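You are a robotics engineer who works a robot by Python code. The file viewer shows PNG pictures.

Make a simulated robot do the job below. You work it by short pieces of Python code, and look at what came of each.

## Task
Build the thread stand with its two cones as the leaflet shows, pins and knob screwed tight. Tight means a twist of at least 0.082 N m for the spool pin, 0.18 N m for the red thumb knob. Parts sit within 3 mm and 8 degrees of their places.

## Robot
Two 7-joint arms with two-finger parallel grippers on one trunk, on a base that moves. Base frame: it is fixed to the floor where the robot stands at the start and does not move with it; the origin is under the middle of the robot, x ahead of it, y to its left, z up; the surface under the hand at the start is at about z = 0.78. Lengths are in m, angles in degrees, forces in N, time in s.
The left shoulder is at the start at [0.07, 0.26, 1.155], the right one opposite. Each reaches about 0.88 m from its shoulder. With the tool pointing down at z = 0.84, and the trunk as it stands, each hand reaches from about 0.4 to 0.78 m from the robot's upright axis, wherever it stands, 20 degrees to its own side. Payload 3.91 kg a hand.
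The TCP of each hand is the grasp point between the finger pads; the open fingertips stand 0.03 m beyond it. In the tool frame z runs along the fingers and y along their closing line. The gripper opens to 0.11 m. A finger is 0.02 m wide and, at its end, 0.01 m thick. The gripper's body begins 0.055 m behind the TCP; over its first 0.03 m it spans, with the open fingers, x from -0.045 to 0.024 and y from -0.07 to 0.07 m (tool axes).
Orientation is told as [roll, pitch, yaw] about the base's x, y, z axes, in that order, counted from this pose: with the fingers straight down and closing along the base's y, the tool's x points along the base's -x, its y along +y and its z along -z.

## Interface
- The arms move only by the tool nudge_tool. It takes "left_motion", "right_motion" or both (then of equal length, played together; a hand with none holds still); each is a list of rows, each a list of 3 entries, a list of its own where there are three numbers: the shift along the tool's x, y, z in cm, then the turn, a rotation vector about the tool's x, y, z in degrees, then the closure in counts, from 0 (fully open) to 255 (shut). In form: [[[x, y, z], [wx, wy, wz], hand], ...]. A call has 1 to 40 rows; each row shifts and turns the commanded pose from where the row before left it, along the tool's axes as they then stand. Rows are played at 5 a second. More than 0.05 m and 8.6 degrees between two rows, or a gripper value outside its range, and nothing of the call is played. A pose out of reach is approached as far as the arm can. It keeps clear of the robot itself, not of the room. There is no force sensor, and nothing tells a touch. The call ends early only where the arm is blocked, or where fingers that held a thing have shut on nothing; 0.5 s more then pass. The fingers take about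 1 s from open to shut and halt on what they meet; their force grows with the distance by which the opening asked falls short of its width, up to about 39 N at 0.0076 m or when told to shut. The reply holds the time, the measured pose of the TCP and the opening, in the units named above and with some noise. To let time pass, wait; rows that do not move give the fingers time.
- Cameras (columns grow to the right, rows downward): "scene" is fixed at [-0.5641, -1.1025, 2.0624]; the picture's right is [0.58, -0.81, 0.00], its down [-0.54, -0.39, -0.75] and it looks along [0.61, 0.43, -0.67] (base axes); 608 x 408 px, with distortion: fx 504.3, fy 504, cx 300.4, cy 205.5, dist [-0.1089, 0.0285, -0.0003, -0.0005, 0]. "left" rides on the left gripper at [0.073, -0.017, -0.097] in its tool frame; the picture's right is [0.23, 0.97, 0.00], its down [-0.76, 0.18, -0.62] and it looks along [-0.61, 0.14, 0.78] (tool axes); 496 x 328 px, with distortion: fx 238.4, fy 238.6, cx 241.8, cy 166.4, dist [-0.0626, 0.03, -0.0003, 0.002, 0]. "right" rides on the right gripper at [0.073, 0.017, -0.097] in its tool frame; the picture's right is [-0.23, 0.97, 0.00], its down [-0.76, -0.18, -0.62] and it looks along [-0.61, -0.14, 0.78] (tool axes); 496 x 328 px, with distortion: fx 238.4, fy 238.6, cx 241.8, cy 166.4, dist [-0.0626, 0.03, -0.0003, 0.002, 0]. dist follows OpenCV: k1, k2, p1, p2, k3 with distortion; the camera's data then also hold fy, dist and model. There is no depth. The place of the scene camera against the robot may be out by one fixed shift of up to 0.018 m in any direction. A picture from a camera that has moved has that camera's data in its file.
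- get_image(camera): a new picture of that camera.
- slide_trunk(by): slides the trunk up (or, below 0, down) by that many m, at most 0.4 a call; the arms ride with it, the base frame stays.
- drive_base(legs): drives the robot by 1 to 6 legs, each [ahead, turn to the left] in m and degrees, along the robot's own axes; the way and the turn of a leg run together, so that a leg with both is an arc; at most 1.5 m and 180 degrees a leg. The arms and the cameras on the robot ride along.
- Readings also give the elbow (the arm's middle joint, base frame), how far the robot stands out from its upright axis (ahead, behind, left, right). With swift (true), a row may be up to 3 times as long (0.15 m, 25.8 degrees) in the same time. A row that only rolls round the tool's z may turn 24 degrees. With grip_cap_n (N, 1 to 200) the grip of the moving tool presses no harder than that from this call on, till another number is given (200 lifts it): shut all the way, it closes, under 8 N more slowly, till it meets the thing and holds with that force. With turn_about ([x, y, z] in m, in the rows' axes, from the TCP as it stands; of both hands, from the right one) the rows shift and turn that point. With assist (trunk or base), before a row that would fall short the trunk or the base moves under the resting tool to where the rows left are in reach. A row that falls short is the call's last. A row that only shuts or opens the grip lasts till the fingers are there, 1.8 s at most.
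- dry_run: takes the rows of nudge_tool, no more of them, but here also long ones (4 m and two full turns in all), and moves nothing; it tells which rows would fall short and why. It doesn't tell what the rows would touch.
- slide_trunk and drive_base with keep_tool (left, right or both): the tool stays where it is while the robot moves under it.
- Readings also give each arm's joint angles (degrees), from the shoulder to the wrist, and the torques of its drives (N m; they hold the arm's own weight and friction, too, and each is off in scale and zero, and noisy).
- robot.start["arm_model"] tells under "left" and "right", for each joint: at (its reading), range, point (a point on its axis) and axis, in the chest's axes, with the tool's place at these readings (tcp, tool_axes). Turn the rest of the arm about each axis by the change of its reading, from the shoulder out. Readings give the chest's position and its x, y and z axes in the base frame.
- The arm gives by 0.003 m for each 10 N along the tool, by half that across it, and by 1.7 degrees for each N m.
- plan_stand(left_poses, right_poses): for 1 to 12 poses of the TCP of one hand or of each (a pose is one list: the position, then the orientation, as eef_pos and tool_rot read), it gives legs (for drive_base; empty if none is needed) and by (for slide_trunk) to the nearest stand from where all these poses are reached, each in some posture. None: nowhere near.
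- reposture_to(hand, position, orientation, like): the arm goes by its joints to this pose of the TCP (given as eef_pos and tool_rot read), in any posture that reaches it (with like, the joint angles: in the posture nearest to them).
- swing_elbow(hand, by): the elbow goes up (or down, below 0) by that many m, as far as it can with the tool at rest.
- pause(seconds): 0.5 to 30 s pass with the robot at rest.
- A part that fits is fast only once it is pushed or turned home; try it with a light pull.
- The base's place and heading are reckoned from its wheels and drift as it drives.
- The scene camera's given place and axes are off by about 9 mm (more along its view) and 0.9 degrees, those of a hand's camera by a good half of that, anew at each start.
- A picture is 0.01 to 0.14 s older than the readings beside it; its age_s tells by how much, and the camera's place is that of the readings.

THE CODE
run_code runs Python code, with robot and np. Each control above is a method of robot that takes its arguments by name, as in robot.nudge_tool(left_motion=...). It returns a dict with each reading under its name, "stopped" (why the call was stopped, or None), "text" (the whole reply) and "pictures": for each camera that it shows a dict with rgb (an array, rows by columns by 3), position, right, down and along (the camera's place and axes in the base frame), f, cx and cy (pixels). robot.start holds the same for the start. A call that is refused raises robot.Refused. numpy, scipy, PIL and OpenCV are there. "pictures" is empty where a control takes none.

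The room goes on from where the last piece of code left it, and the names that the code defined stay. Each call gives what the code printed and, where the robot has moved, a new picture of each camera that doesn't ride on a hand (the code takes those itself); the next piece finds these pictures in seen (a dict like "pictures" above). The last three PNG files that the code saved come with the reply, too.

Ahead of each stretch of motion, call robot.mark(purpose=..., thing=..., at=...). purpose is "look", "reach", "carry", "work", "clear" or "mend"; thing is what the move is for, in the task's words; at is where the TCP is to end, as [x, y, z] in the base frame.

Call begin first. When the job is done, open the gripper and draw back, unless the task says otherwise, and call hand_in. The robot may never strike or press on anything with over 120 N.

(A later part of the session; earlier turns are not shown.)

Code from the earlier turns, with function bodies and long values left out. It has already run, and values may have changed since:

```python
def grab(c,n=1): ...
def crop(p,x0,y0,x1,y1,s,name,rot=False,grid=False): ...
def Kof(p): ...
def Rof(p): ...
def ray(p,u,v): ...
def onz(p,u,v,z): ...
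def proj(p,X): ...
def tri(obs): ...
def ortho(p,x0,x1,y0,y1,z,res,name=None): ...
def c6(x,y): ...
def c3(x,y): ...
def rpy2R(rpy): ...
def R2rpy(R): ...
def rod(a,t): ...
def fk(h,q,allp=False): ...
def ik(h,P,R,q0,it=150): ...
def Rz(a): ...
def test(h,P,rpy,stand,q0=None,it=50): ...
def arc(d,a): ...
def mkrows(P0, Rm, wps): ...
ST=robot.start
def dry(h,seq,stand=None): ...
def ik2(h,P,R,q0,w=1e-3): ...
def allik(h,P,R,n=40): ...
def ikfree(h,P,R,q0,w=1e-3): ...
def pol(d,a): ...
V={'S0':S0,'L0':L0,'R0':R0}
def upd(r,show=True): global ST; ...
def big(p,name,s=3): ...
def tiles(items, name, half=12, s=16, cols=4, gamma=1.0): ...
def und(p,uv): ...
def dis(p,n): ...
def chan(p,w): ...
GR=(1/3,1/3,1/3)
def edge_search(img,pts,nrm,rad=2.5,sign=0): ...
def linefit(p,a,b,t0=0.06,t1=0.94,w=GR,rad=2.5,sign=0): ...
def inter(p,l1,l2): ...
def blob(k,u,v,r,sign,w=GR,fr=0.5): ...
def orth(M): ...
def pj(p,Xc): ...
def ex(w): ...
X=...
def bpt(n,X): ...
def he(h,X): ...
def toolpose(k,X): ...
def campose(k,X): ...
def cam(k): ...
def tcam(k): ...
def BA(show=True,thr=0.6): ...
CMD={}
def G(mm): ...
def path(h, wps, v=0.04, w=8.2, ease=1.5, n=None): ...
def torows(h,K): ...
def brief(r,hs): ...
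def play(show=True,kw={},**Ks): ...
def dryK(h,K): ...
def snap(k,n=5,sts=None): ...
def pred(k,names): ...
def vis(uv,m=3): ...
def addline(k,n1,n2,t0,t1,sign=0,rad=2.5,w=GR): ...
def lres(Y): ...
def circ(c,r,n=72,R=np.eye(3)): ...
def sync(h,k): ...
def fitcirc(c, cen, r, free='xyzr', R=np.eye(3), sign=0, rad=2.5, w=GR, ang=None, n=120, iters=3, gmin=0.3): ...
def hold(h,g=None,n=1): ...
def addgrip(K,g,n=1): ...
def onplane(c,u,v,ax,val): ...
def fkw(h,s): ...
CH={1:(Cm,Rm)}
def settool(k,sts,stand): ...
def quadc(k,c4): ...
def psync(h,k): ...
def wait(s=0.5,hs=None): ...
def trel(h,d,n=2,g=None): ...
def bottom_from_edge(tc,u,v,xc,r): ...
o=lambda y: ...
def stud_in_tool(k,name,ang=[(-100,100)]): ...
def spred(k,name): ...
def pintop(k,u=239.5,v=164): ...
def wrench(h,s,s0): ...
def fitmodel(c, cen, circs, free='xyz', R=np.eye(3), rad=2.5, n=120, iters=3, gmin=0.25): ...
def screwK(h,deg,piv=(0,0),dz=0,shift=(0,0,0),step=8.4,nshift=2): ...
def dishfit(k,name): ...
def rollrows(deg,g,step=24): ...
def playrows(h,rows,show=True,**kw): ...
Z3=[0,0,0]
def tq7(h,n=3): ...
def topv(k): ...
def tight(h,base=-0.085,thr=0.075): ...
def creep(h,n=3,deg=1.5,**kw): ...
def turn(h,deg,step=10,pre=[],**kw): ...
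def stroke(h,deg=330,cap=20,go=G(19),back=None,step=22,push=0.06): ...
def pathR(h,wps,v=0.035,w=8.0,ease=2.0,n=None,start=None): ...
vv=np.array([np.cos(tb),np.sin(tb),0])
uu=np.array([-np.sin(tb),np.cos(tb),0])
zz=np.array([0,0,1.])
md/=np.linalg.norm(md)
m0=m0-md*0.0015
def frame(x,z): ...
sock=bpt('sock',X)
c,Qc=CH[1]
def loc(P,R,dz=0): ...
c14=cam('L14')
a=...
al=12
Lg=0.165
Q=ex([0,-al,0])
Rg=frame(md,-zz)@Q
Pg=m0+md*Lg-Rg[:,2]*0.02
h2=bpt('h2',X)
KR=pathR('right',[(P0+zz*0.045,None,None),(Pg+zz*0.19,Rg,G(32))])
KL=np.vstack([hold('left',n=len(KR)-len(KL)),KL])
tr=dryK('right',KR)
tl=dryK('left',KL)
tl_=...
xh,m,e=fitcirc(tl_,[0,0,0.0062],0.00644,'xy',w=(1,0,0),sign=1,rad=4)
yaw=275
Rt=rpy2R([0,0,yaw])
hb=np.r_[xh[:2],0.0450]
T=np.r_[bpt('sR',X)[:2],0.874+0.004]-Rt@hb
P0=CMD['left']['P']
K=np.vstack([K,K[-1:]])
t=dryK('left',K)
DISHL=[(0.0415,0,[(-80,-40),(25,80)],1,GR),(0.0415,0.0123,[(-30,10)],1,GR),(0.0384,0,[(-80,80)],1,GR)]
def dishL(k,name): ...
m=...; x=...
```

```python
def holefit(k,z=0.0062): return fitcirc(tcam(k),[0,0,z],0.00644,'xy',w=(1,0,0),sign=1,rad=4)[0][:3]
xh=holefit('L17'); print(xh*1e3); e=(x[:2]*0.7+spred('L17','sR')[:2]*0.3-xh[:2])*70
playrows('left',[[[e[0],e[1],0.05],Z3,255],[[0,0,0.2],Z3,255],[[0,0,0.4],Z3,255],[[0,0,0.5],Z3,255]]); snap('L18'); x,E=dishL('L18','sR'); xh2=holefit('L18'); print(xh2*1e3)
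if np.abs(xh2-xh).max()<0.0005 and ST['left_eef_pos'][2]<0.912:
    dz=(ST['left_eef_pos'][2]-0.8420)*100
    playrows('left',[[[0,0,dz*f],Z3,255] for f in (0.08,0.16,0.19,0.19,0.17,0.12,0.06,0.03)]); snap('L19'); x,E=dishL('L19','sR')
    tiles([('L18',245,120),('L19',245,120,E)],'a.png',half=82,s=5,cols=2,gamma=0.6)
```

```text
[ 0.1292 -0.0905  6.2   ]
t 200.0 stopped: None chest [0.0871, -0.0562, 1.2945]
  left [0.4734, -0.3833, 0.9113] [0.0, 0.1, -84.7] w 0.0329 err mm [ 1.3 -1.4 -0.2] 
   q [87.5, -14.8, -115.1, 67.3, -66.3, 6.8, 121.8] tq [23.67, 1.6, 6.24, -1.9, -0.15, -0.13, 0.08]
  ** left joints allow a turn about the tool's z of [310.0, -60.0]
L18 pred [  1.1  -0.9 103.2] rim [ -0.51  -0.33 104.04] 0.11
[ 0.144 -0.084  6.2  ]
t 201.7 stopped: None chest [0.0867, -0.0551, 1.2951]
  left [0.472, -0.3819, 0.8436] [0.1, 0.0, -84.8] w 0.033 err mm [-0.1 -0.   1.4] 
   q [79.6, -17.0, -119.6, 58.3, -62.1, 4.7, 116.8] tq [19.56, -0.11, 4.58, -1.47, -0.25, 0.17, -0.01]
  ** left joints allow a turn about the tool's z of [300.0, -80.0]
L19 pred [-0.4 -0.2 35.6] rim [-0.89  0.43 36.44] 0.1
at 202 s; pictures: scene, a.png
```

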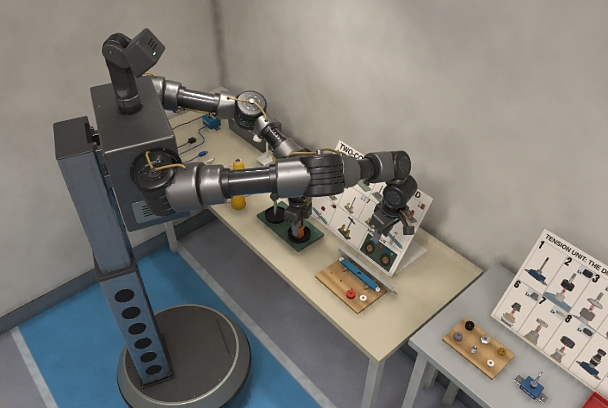

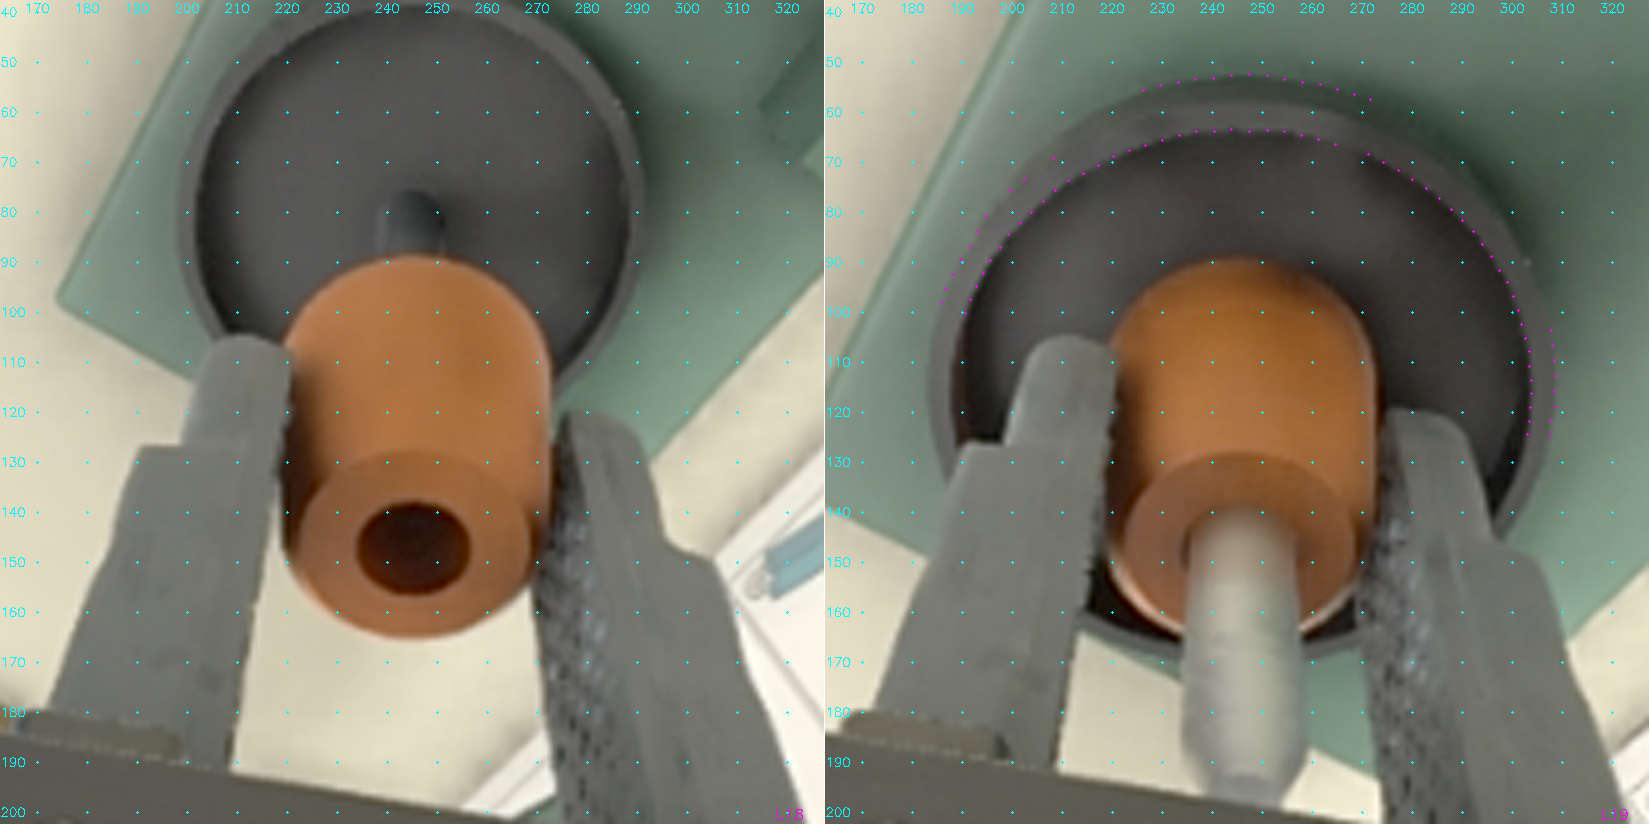

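```python
h1=bpt('h1',X); P0=CMD['left']['P']
robot.mark(purpose='clear',thing='orange cone holder',at=[P0[0],P0[1],0.92])
playrows('left',[[Z3,Z3,G(48)]],show=False)
K=path('left',[(np.r_[P0[:2]+[0.0005,0.002],0.915],None,None),([0.525,-0.17,0.95],None,None),([0.538,-0.01,0.935],None,None),([0.512,0.09,0.885],None,None),(h1+[0,0,0.04],None,None),(h1+[0,0,0.006],None,None)],v=0.04,ease=2.5); K=np.vstack([K,K[-1:]])
t=dryK('left',K); print(len(K),t)
T=np.r_[bpt('sL',X)[:2],0.874+0.004+0.045]
if t.startswith('every'):
    robot.mark(purpose='reach',thing='second orange cone holder',at=list(h1+[0,0,0.006]))
    play(left=K); snap('L20'); s=spred('L20','h1'); xh=fitcirc(tcam('L20'),s,0.00644,'xy',w=(1,0,0),sign=1,rad=4)[0][:3]; print(s*1e3,xh*1e3)
    big(V['L20'],'a.png',2)
```

```text
20 every row is in reach
t 206.6 stopped: None chest [0.0867, -0.0551, 1.2955]
  left [0.4986, 0.1127, 0.8247] [0.1, 0.0, -84.7] w 0.0481 err mm [-1.5 -0.4 -0.1] 
   q [69.0, 61.2, -122.1, 129.9, -52.6, -38.5, 95.9] tq [11.45, 6.19, 3.92, 2.64, -0.12, 0.02, -0.02]
  ** left joints allow a turn about the tool's z of [260.0, -70.0]
[0.5146 0.6031 6.7466] [-0.1484  0.1045  6.7466]
at 207 s; pictures: scene, a.png
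```

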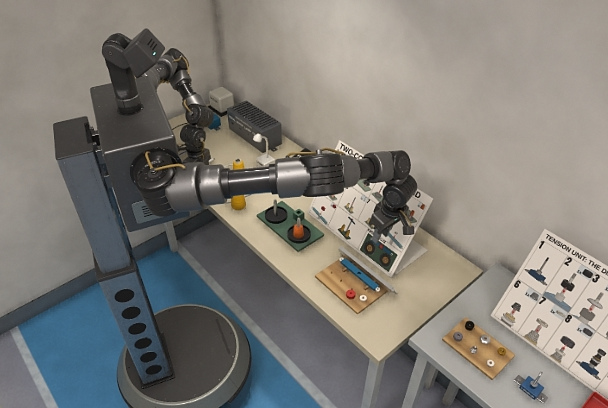

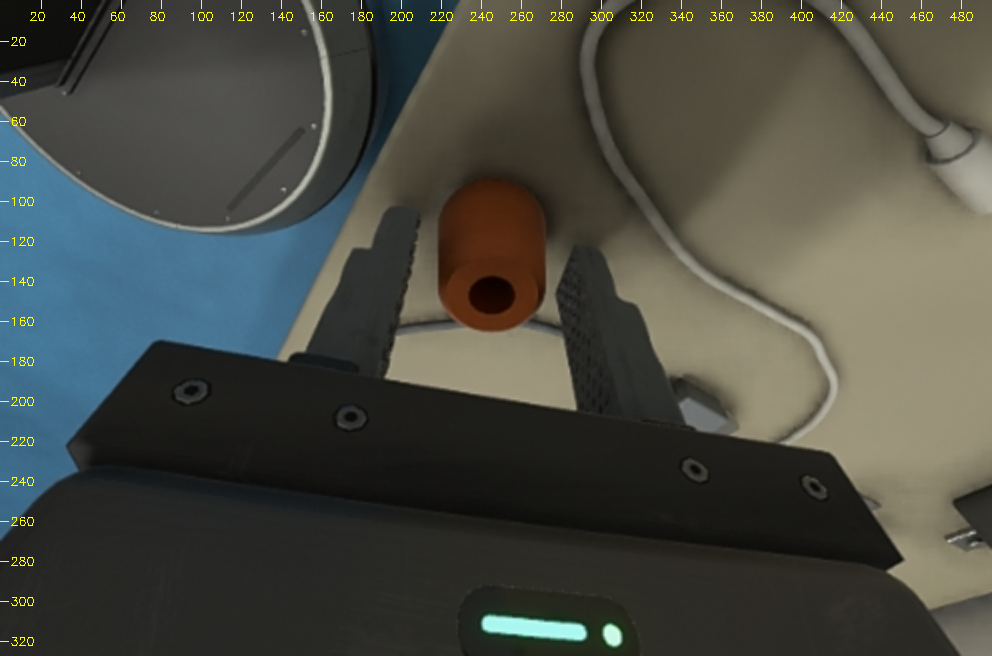

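```python
playrows('left',[[Z3,Z3,255]],grip_cap_n=20); P0=CMD['left']['P']
T=np.r_[bpt('sL',X)[:2]+[0.0008,-0.0004],0.874+0.004+0.045]
K=path('left',[(P0+[0.001,-0.002,0.03],None,None),([0.512,0.085,0.888],None,None),([0.535,-0.01,0.938],None,None),([0.528,-0.13,0.955],None,None),(T+[0.003,0.018,0.016],None,None),(T,None,None)],v=0.04,ease=2.5); K=np.vstack([K,K[-1:]])
t=dryK('left',K); print(len(K),t)
if t.startswith('every') and 0.028<ST['left_gripper_width']<0.04:
    robot.mark(purpose='carry',thing='orange cone holder onto the left pin',at=[T[0],T[1],0.842])
    play(left=K); snap('L21'); x,E=dishL('L21','sL'); xh=holefit('L21',0.0067); print(xh*1e3)
    tiles([('L21',245,100,E)],'a.png',half=72,s=6,cols=1,gamma=0.6)
```

```text
t 207.8 stopped: None chest [0.087, -0.0554, 1.2955]
  left [0.4996, 0.112, 0.8257] [0.0, 0.0, -84.7] w 0.0333 err mm [-0.5 -1.1  0.9] 
   q [69.0, 61.2, -122.1, 130.1, -52.7, -38.6, 96.2] tq [12.3, 5.78, 3.8, 2.35, -0.3, 0.04, 0.08]
  ** left joints allow a turn about the tool's z of [260.0, -70.0]
15 every row is in reach
t 211.0 stopped: None chest [0.0879, -0.0555, 1.2958]
  left [0.5073, -0.2592, 0.9207] [0.0, 0.0, -84.7] w 0.0332 err mm [ 0.5 -1.4 -2.3] 
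   q [87.9, 6.0, -110.5, 97.4, -69.6, -4.7, 128.6] tq [22.84, 2.37, 7.28, -0.74, -0.13, -0.12, 0.08]
  ** left joints allow a turn about the tool's z of [310.0, -40.0]
L21 pred [  2.2  -0.5 112.8] rim [  1.85   0.01 113.57] 0.17
[-0.2075  0.0239  6.7   ]
at 211 s; pictures: scene, a.png
```

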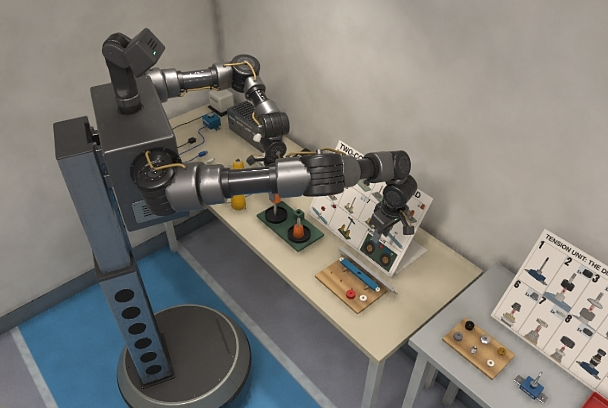

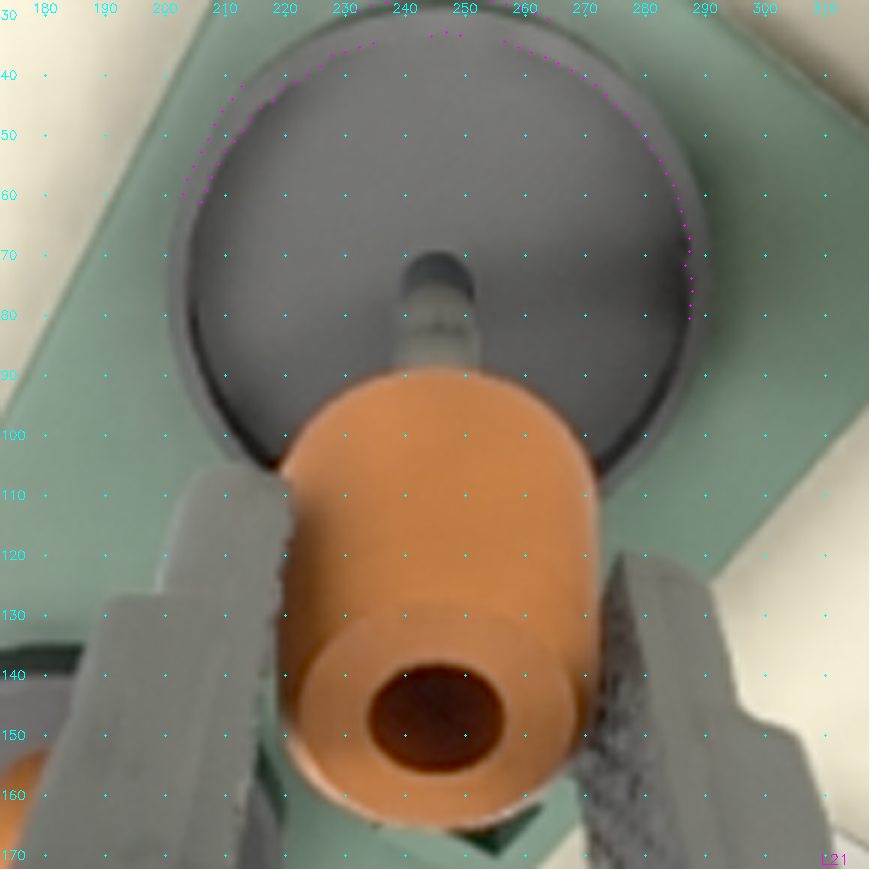

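```python
e=(x[:2]*0.7+spred('L21','sL')[:2]*0.3-xh[:2])*55
playrows('left',[[[e[0],e[1],0.0],Z3,255],[[0,0,0.2],Z3,255],[[0,0,0.4],Z3,255],[[0,0,0.5],Z3,255]]); snap('L22'); x,E=dishL('L22','sL'); xh2=holefit('L22',0.0067); print(xh2*1e3)
if np.abs(xh2-xh).max()<0.0005 and ST['left_eef_pos'][2]<0.9125:
    dz=(toolpose('L22',X)[0][2]-0.8420)*100
    playrows('left',[[[0,0,dz*f],Z3,255] for f in (0.08,0.16,0.19,0.19,0.17,0.12,0.06,0.03)]); snap('L23'); x,E=dishL('L23','sL')
    tiles([('L19',245,120),('L23',245,120,E)],'a.png',half=82,s=5,cols=2,gamma=0.6)
c1=bpt('c1',X)
mk=np.vstack([proj(cam('L1'),circ([c1[0],c1[1],z],r_)) for z,r_ in ((c1[2],0.012),(c1[2]-0.014,0.021),(0.788,0.028))])
tiles([('L1',380,115,mk),('L0',202,146,np.vstack([proj(cam('L0'),circ([c1[0],c1[1],z],r_)) for z,r_ in ((c1[2],0.012),(c1[2]-0.014,0.021),(0.788,0.028))]))],'b.png',half=36,s=9,cols=2)
```

```text
t 212.2 stopped: None chest [0.0878, -0.0556, 1.2958]
  left [0.5068, -0.2572, 0.911] [0.0, 0.0, -84.7] w 0.0332 err mm [ 0.2 -0.6 -1. ] 
   q [86.8, 6.1, -111.1, 96.9, -69.0, -5.8, 128.0] tq [22.62, 1.5, 7.18, -0.82, -0.15, -0.13, 0.01]
  ** left joints allow a turn about the tool's z of [310.0, -50.0]
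L22 pred [  0.4  -0.8 102.5] rim [ -0.04  -0.13 103.32] 0.11
[-0.204   0.0241  6.7   ]
t 214.1 stopped: None chest [0.0876, -0.0557, 1.2958]
  left [0.507, -0.2572, 0.8433] [0.0, -0.1, -84.7] w 0.0332 err mm [ 0.4 -0.6 -0.4] 
   q [79.5, 4.9, -114.3, 89.0, -64.4, -10.2, 121.7] tq [22.29, 2.23, 5.92, -0.7, -0.59, -0.24, -0.01]
  ** left joints allow a turn about the tool's z of [310.0, -60.0]
L23 pred [-0.4 -0.6 35.7] rim [-0.8  -0.17 36.51] 0.19
at 214 s; pictures: scene, a.png, b.png
```

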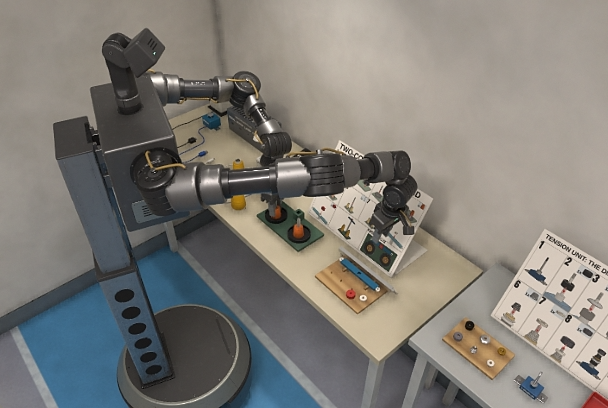

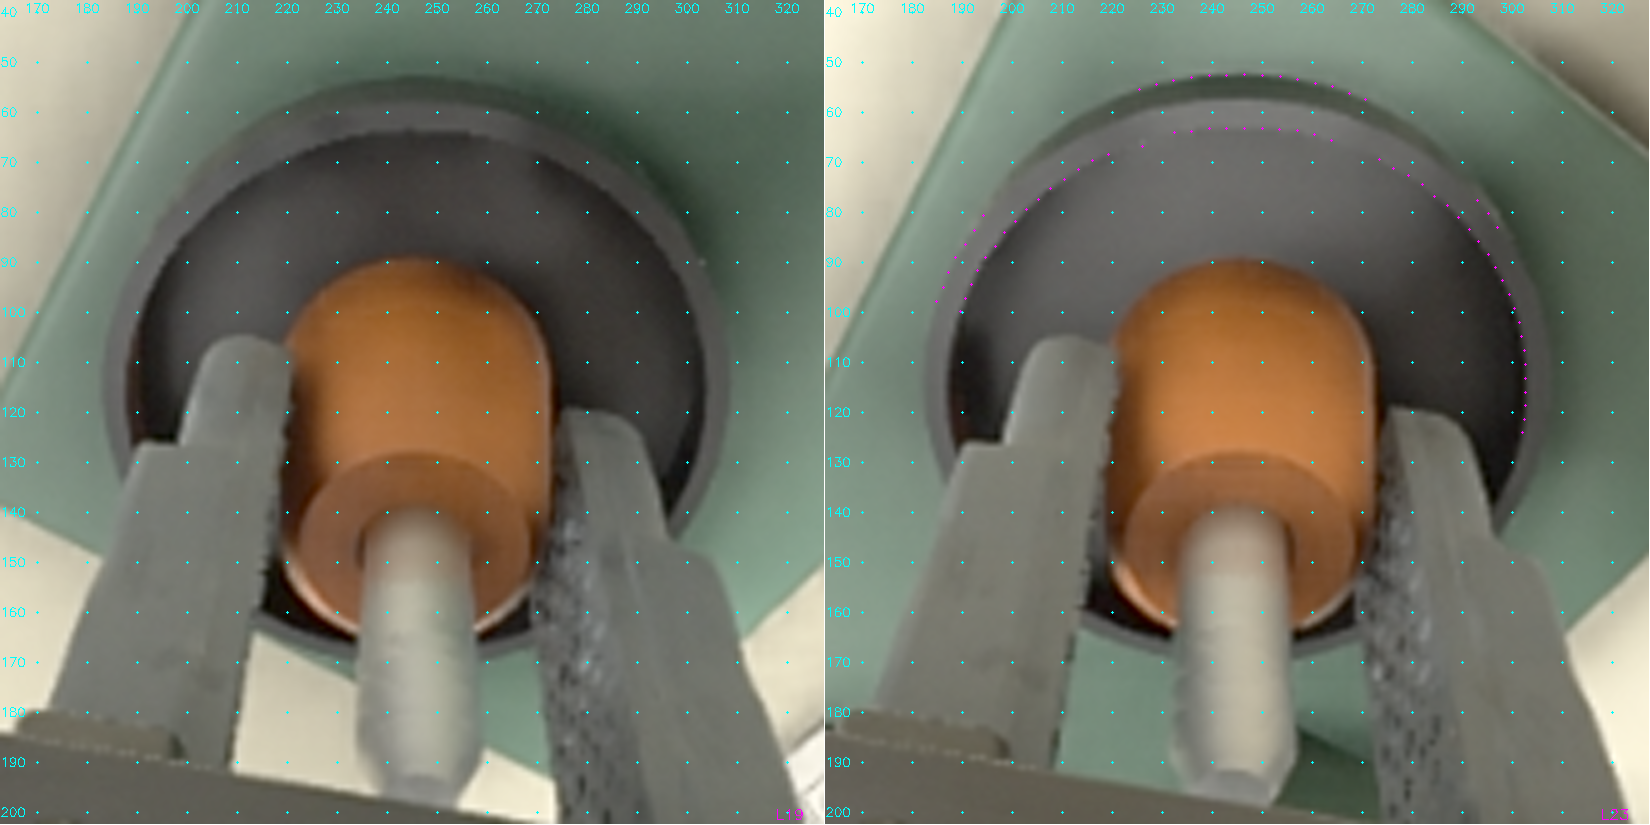

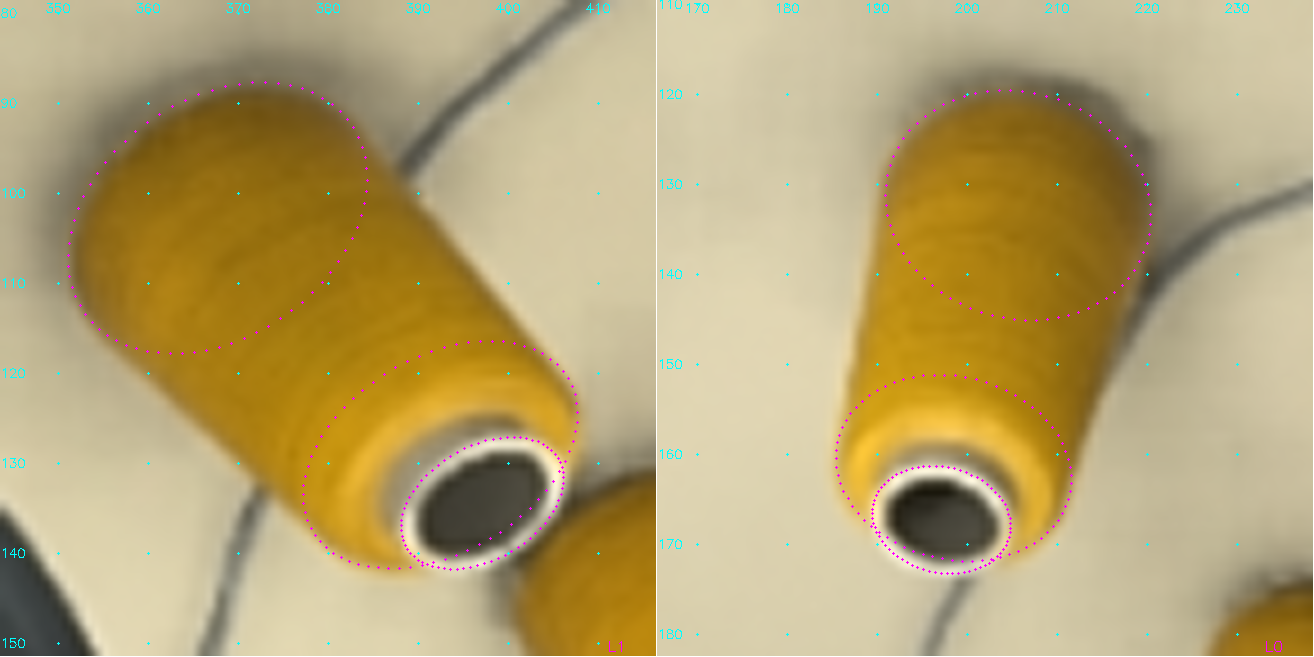

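```python
P0=CMD['left']['P']
robot.mark(purpose='clear',thing='orange cone holder',at=[P0[0],P0[1],0.92])
playrows('left',[[Z3,Z3,G(48)]],show=False)
K=path('left',[(np.r_[P0[:2]+[0,0.002],0.912],None,G(60)),([0.492,-0.175,0.945],None,G(70)),(c1+[0,-0.004,0.04],None,G(70)),(c1+[0,0,-0.02],None,G(66))],v=0.035,ease=2.5); K=np.vstack([K,K[-1:]])
t=dryK('left',K); print(len(K),t)
def conetop(k,s):
    x,m,E=fitmodel(tcam(k),s,[(0.0100,0,[(0,360)],1,(0,0,1))],'xy',rad=4); r=fitcirc(tcam(k),x,0.0100,'xyr',w=(0,0,1),sign=1); print('cone top',r[0]*1e3,round(r[1],2)); return r[0][:3],r[2]
if t.startswith('every'):
    robot.mark(purpose='reach',thing='yellow thread cone',at=list(c1+[0,0,-0.02]))
    play(left=K); snap('L24'); s=spred('L24','c1'); print(s*1e3); xc,E=conetop('L24',s)
    tiles([('L24',245,130,np.vstack([E,proj(tcam('L24'),circ(xc+[0,0,0.1035],0.028))]))],'a.png',half=80,s=6,cols=1,gamma=0.7)
```

```text
12 every row is in reach
t 217.7 stopped: None chest [0.0878, -0.056, 1.2958]
  left [0.4803, -0.1018, 0.8705] [-0.2, 0.1, -84.8] w 0.0682 err mm [ 0.7 -0.9 -1.1] 
   q [80.9, 22.6, -117.4, 122.8, -67.5, -23.4, 135.1] tq [19.2, 2.76, 5.62, 1.54, -0.14, -0.13, 0.02]
  ** left joints allow a turn about the tool's z of [310.0, -30.0]
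[  1.256   -0.9772 -21.7802]
cone top [  1.2974  -1.6535 -21.7802  10.0044] 0.13
at 218 s; pictures: scene, a.png
```

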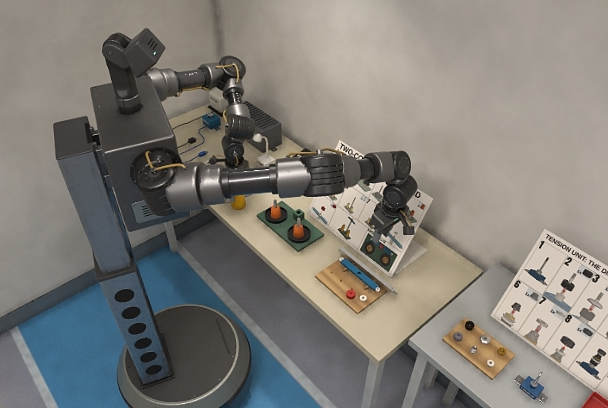

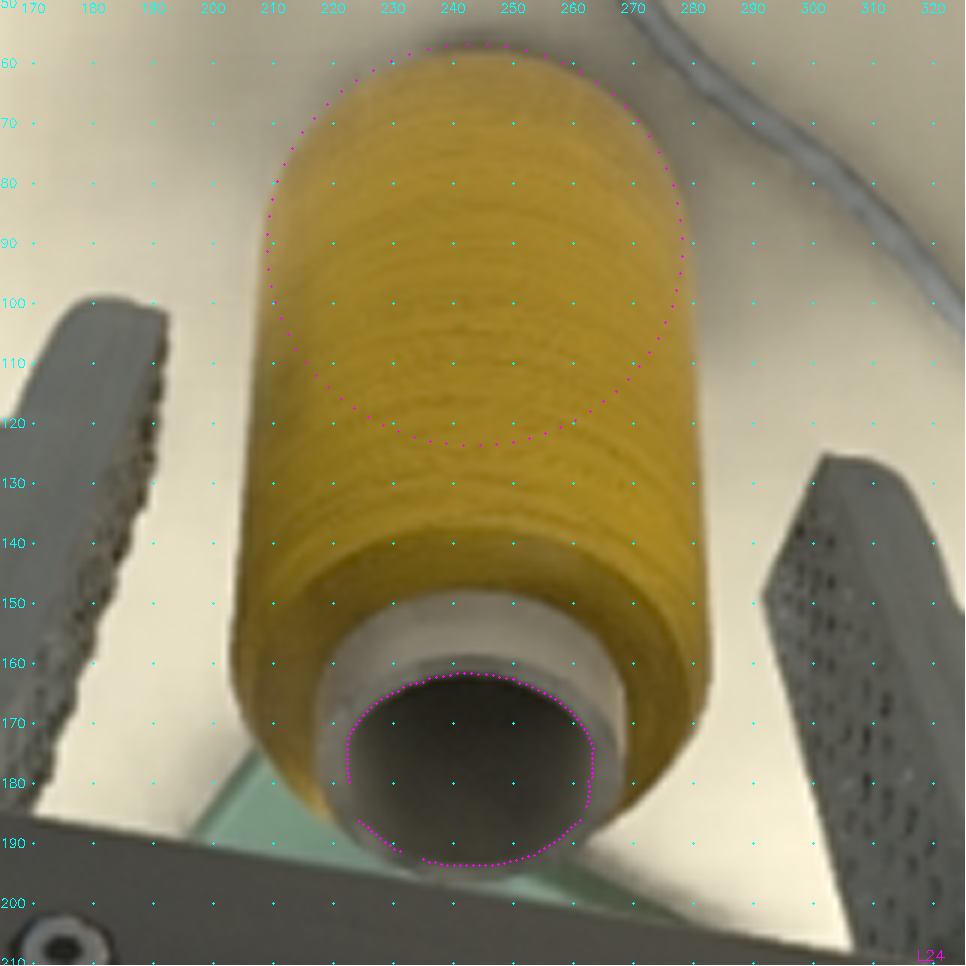

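```python
playrows('left',[[[0.07,-0.09,0],Z3,G(60)],[Z3,Z3,255]],grip_cap_n=22); snap('L25'); xc,E=conetop('L25',np.array([0.0003,0,-0.0215]))
P0=CMD['left']['P']; T=np.r_[bpt('sR',X)[:2]+[0.0003,0.0006],0.93]
K=path('left',[(P0+[0,-0.012,0.055],None,None),([0.478,-0.19,0.98],None,None),(T+[0,0.018,0.048],None,None),(T+[0,0,0.025],None,None),(T,None,None)],v=0.035,ease=2.5); K=np.vstack([K,K[-1:]])
t=dryK('left',K); print(len(K),t)
if t.startswith('every') and 0.04<ST['left_gripper_width']<0.055:
    robot.mark(purpose='carry',thing='yellow cone onto the right holder',at=[T[0],T[1],0.887])
    play(left=K); snap('L26'); x,E=dishL('L26','sR'); xc2,E2=conetop('L26',xc)
    tiles([('L25',245,110),('L26',245,110,np.vstack([E,E2]))],'a.png',half=88,s=5,cols=2,gamma=0.6)
```

```text
t 219.2 stopped: None chest [0.0879, -0.0555, 1.2953]
  left [0.4801, -0.1008, 0.8713] [-0.2, 0.1, -84.8] w 0.0474 err mm [ 1.5 -0.5 -0.3] 
   q [81.6, 22.2, -118.3, 123.2, -67.0, -23.3, 135.8] tq [19.98, 1.66, 5.56, 1.06, -0.3, -0.14, 0.07]
  ** left joints allow a turn about the tool's z of [310.0, -30.0]
cone top [  1.103   -0.0664 -21.5      9.8921] 0.14
15 every row is in reach
t 222.7 stopped: None chest [0.0865, -0.0544, 1.2948]
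  left [0.4704, -0.3831, 0.9289] [-0.2, 0.1, -84.8] w 0.0474 err mm [-2.  -1.2 -1.1] 
   q [91.2, -14.9, -116.7, 70.3, -64.7, 10.0, 124.8] tq [23.51, 2.71, 6.34, -2.3, -0.2, -0.04, 0.0]
  ** left joints allow a turn about the tool's z of [310.0, -60.0]
L26 pred [  0.3   1.6 121.2] rim [ -0.49   1.13 121.98] 0.11
cone top [  1.1611  -0.047  -21.5      9.8784] 0.12
at 223 s; pictures: scene, a.png
```

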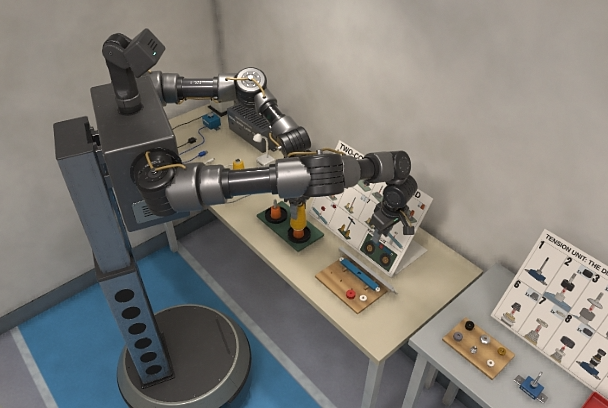

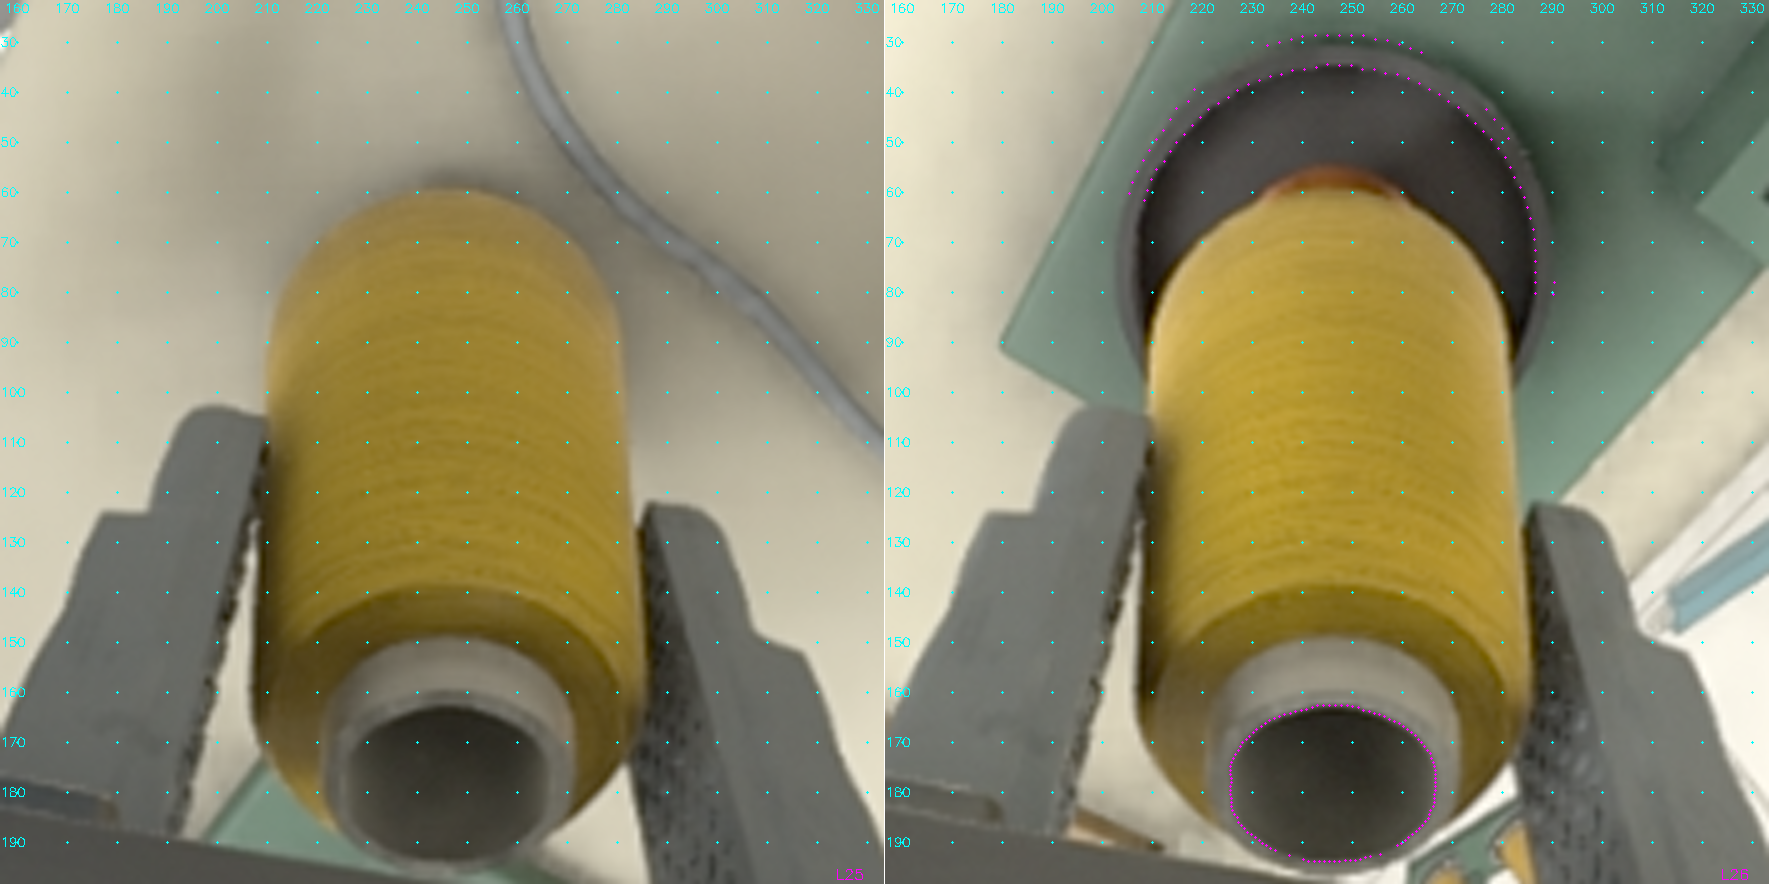

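```python
playrows('left',[[[-0.06,0.07,0.3],Z3,255]]+[[[0,0,d_],Z3,255] for d_ in (0.7,0.8,0.8,0.6,0.3)]); snap('L27'); conetop('L27',xc)
z1=ST['left_eef_pos'][2]
if z1<0.8965 and ST['left_joint torques'][0]>21:
    playrows('left',[[[0,0,d_],Z3,255] for d_ in (0.3,0.3,0.2,0.1)]); snap('L28'); conetop('L28',xc); x,E=dishL('L28','sR')
    tiles([('L27',245,110),('L28',245,110,E)],'a.png',half=88,s=5,cols=2,gamma=0.6)
```

```text
t 224.1 stopped: None chest [0.0864, -0.0543, 1.2948]
  left [0.4729, -0.3843, 0.8941] [-0.2, 0.1, -84.8] w 0.0474 err mm [-0.3 -1.8 -0.9] 
   q [87.0, -16.0, -119.1, 65.7, -62.8, 8.7, 122.2] tq [23.32, 1.02, 5.79, -2.55, -0.17, -0.11, 0.07]
  ** left joints allow a turn about the tool's z of [310.0, -60.0]
cone top [  1.1616  -0.0479 -21.5      9.8766] 0.12
t 225.1 stopped: None chest [0.0854, -0.0554, 1.2954]
  left [0.474, -0.3821, 0.8892] [-0.1, 0.1, -84.7] w 0.0471 err mm [0.8 0.4 3.2] 
   q [86.3, -16.2, -119.5, 65.1, -62.5, 8.3, 121.9] tq [18.37, 0.98, 4.03, -2.51, 0.13, -0.36, 0.08]
  ** left joints allow a turn about the tool's z of [310.0, -60.0]
cone top [  0.0651   0.068  -21.5     10.7927] 0.35
L28 pred [ 0.7 -1.1 81.1] rim [ 0.09 -0.03 81.87] 0.1
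at 225 s; pictures: scene, a.png
```

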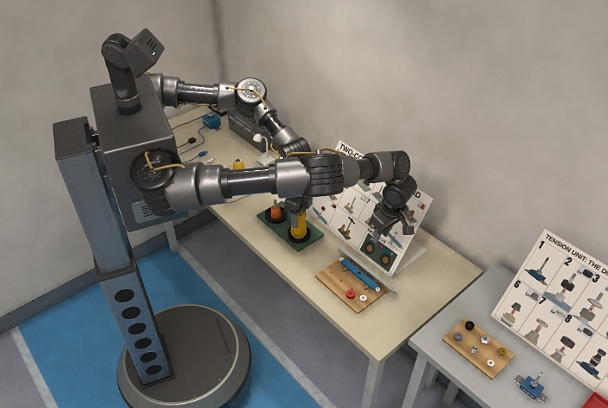

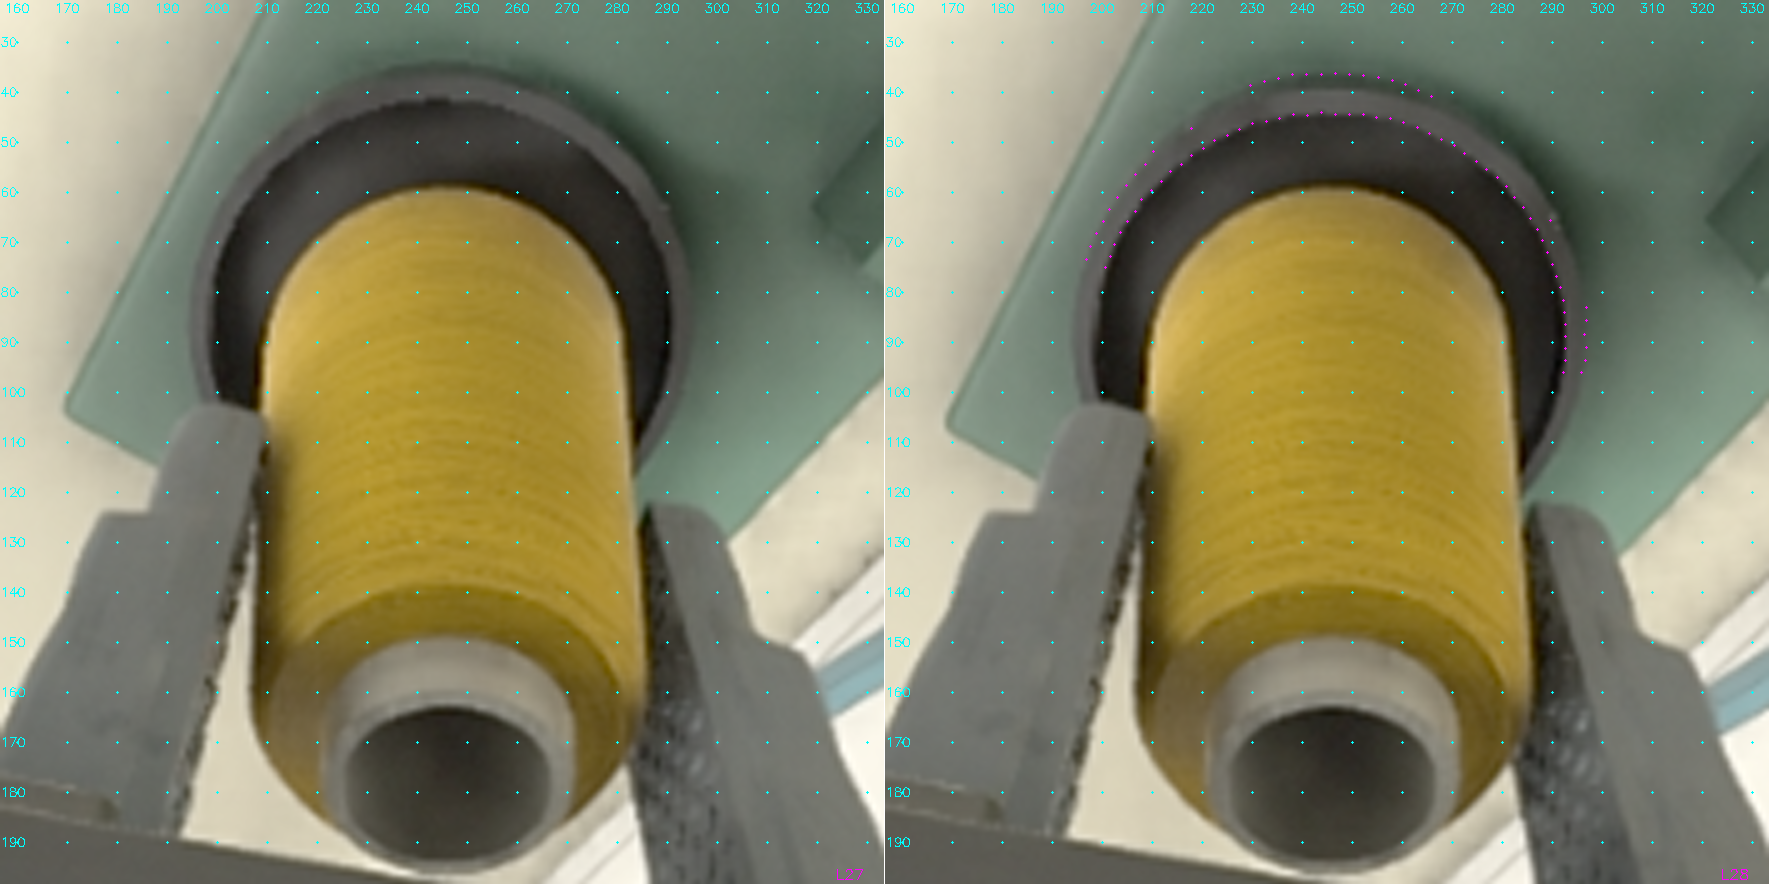

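```python
print('lamp',tri([(cam('L1'),448,240),(cam('L2'),408,186),(cam('S3'),257,137.5)]))
c2=bpt('c2',X); P0=CMD['left']['P']
robot.mark(purpose='clear',thing='yellow cone',at=[P0[0],P0[1],0.95])
playrows('left',[[Z3,Z3,G(64)]],show=False)
K=path('left',[(np.r_[P0[:2]+[0,0.002],0.945],None,None),([0.53,-0.2,0.965],300,G(70)),(c2+[-0.002,-0.004,0.04],323,G(70)),(c2+[0,0,-0.02],325,G(66))],v=0.04,ease=2.5); K=np.vstack([K,K[-1:]])
t=dryK('left',K); print(len(K),t)
if t.startswith('every'):
    robot.mark(purpose='reach',thing='second yellow thread cone',at=list(c2+[0,0,-0.02]))
    play(left=K); snap('L29'); s=spred('L29','c2'); print(s*1e3); xc,E=conetop('L29',s)
    tiles([('L29',245,130,np.vstack([E,proj(tcam('L29'),circ(xc+[0,0,0.1035],0.028))]))],'a.png',half=80,s=6,cols=1,gamma=0.7)
```

```text
lamp (array([ 0.7129, -0.0205,  0.9338]), [array([0.4, 0.2]), array([0.2, 0.3]), array([0. , 0.3])])
17 every row is in reach
t 229.7 stopped: None chest [0.0868, -0.0544, 1.2957]
  left [0.5958, -0.0114, 0.8695] [-0.1, 0.1, -35.2] w 0.0652 err mm [ 0.   0.4 -1.8] 
   q [82.9, 45.3, -117.2, 115.5, -62.3, -17.8, 154.3] tq [19.04, 3.18, 6.13, 0.83, -0.21, -0.14, 0.08]
  ** left joints allow a turn about the tool's z of [330.0, -20.0]
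[  0.2596  -0.2109 -21.8185]
cone top [  0.4741  -0.5958 -21.8185  10.0678] 0.1
at 230 s; pictures: scene, a.png
```

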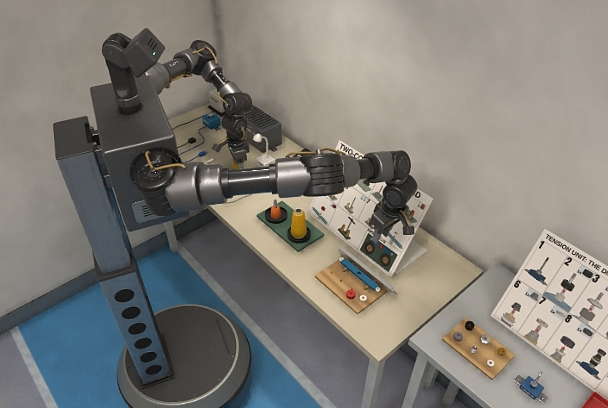

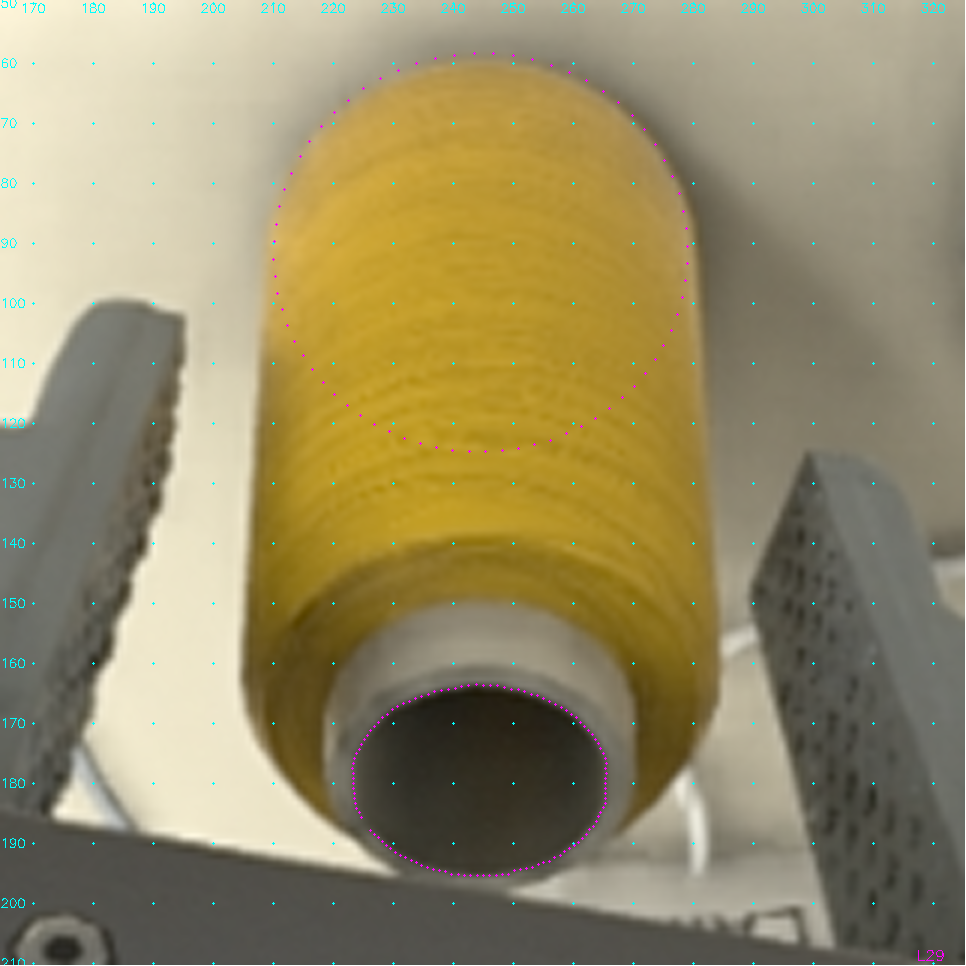

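```python
playrows('left',[[Z3,Z3,255]],grip_cap_n=22)
P0=CMD['left']['P']; T=np.r_[bpt('sL',X)[:2]+[0.0008,0.0002],0.93]
K=path('left',[(P0+[-0.006,-0.012,0.04],323,None),([0.545,-0.15,0.975],305,None),(T+[0.005,0.016,0.048],292,None),(T+[0,0,0.025],290,None),(T,None,None)],v=0.035,ease=2.5); K=np.vstack([K,K[-1:]])
t=dryK('left',K); print(len(K),t)
if t.startswith('every') and 0.04<ST['left_gripper_width']<0.055:
    robot.mark(purpose='carry',thing='yellow cone onto the left holder',at=[T[0],T[1],0.888])
    play(left=K); snap('L30'); x,E=dishL('L30','sL'); xc2,E2=conetop('L30',xc)
    e=(x[:2]*0.6+spred('L30','sL')[:2]*0.4-xc2[:2]); print(e*1e3)
    if np.linalg.norm(e)<0.003:
        e=e*55
        playrows('left',[[[e[0],e[1],0.3],Z3,255]]+[[[0,0,d_],Z3,255] for d_ in (0.7,0.8,0.8,0.7,0.5,0.3,0.2,0.1)]); snap('L31'); x,E=dishL('L31','sL')
        tiles([('L30',245,110),('L31',245,110,E)],'a.png',half=88,s=5,cols=2,gamma=0.6)
```

```text
t 231.1 stopped: None chest [0.0868, -0.0543, 1.2957]
  left [0.5963, -0.0119, 0.8692] [-0.1, 0.2, -35.2] w 0.0478 err mm [ 0.5 -0.1 -2.1] 
   q [82.8, 45.2, -117.1, 115.3, -62.3, -17.7, 154.1] tq [18.57, 3.11, 6.18, 0.21, -0.11, 0.0, -0.01]
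  ** left joints allow a turn about the tool's z of [330.0, -20.0]
14 every row is in reach
t 234.2 stopped: None chest [0.0868, -0.0548, 1.2959]
  left [0.5075, -0.2576, 0.9279] [0.1, -0.1, -69.8] w 0.0478 err mm [ 0.7 -0.4 -2.1] 
   q [90.0, 5.9, -112.4, 98.7, -67.8, -3.6, 144.8] tq [23.33, 1.66, 7.46, -0.81, -0.24, -0.03, 0.07]
  ** left joints allow a turn about the tool's z of [330.0, -30.0]
L30 pred [  1.6  -1.6 118.9] rim [  0.47  -1.23 119.73] 0.17
cone top [  0.9454   0.0806 -21.8185  10.0608] 0.11
[-0.0408 -1.452 ]
t 236.1 stopped: None chest [0.0868, -0.0538, 1.2954]
  left [0.5063, -0.2593, 0.8872] [0.0, -0.1, -69.8] w 0.0478 err mm [ 0.3 -1.8  1.2] 
   q [85.4, 5.0, -114.3, 94.4, -65.6, -6.5, 141.5] tq [20.39, 0.95, 6.1, -0.79, 0.09, -0.02, 0.02]
  ** left joints allow a turn about the tool's z of [320.0, -30.0]
L31 pred [ 1.2  0.1 79.1] rim [ 0.7   0.37 79.86] 0.11
at 236 s; pictures: scene, a.png
```

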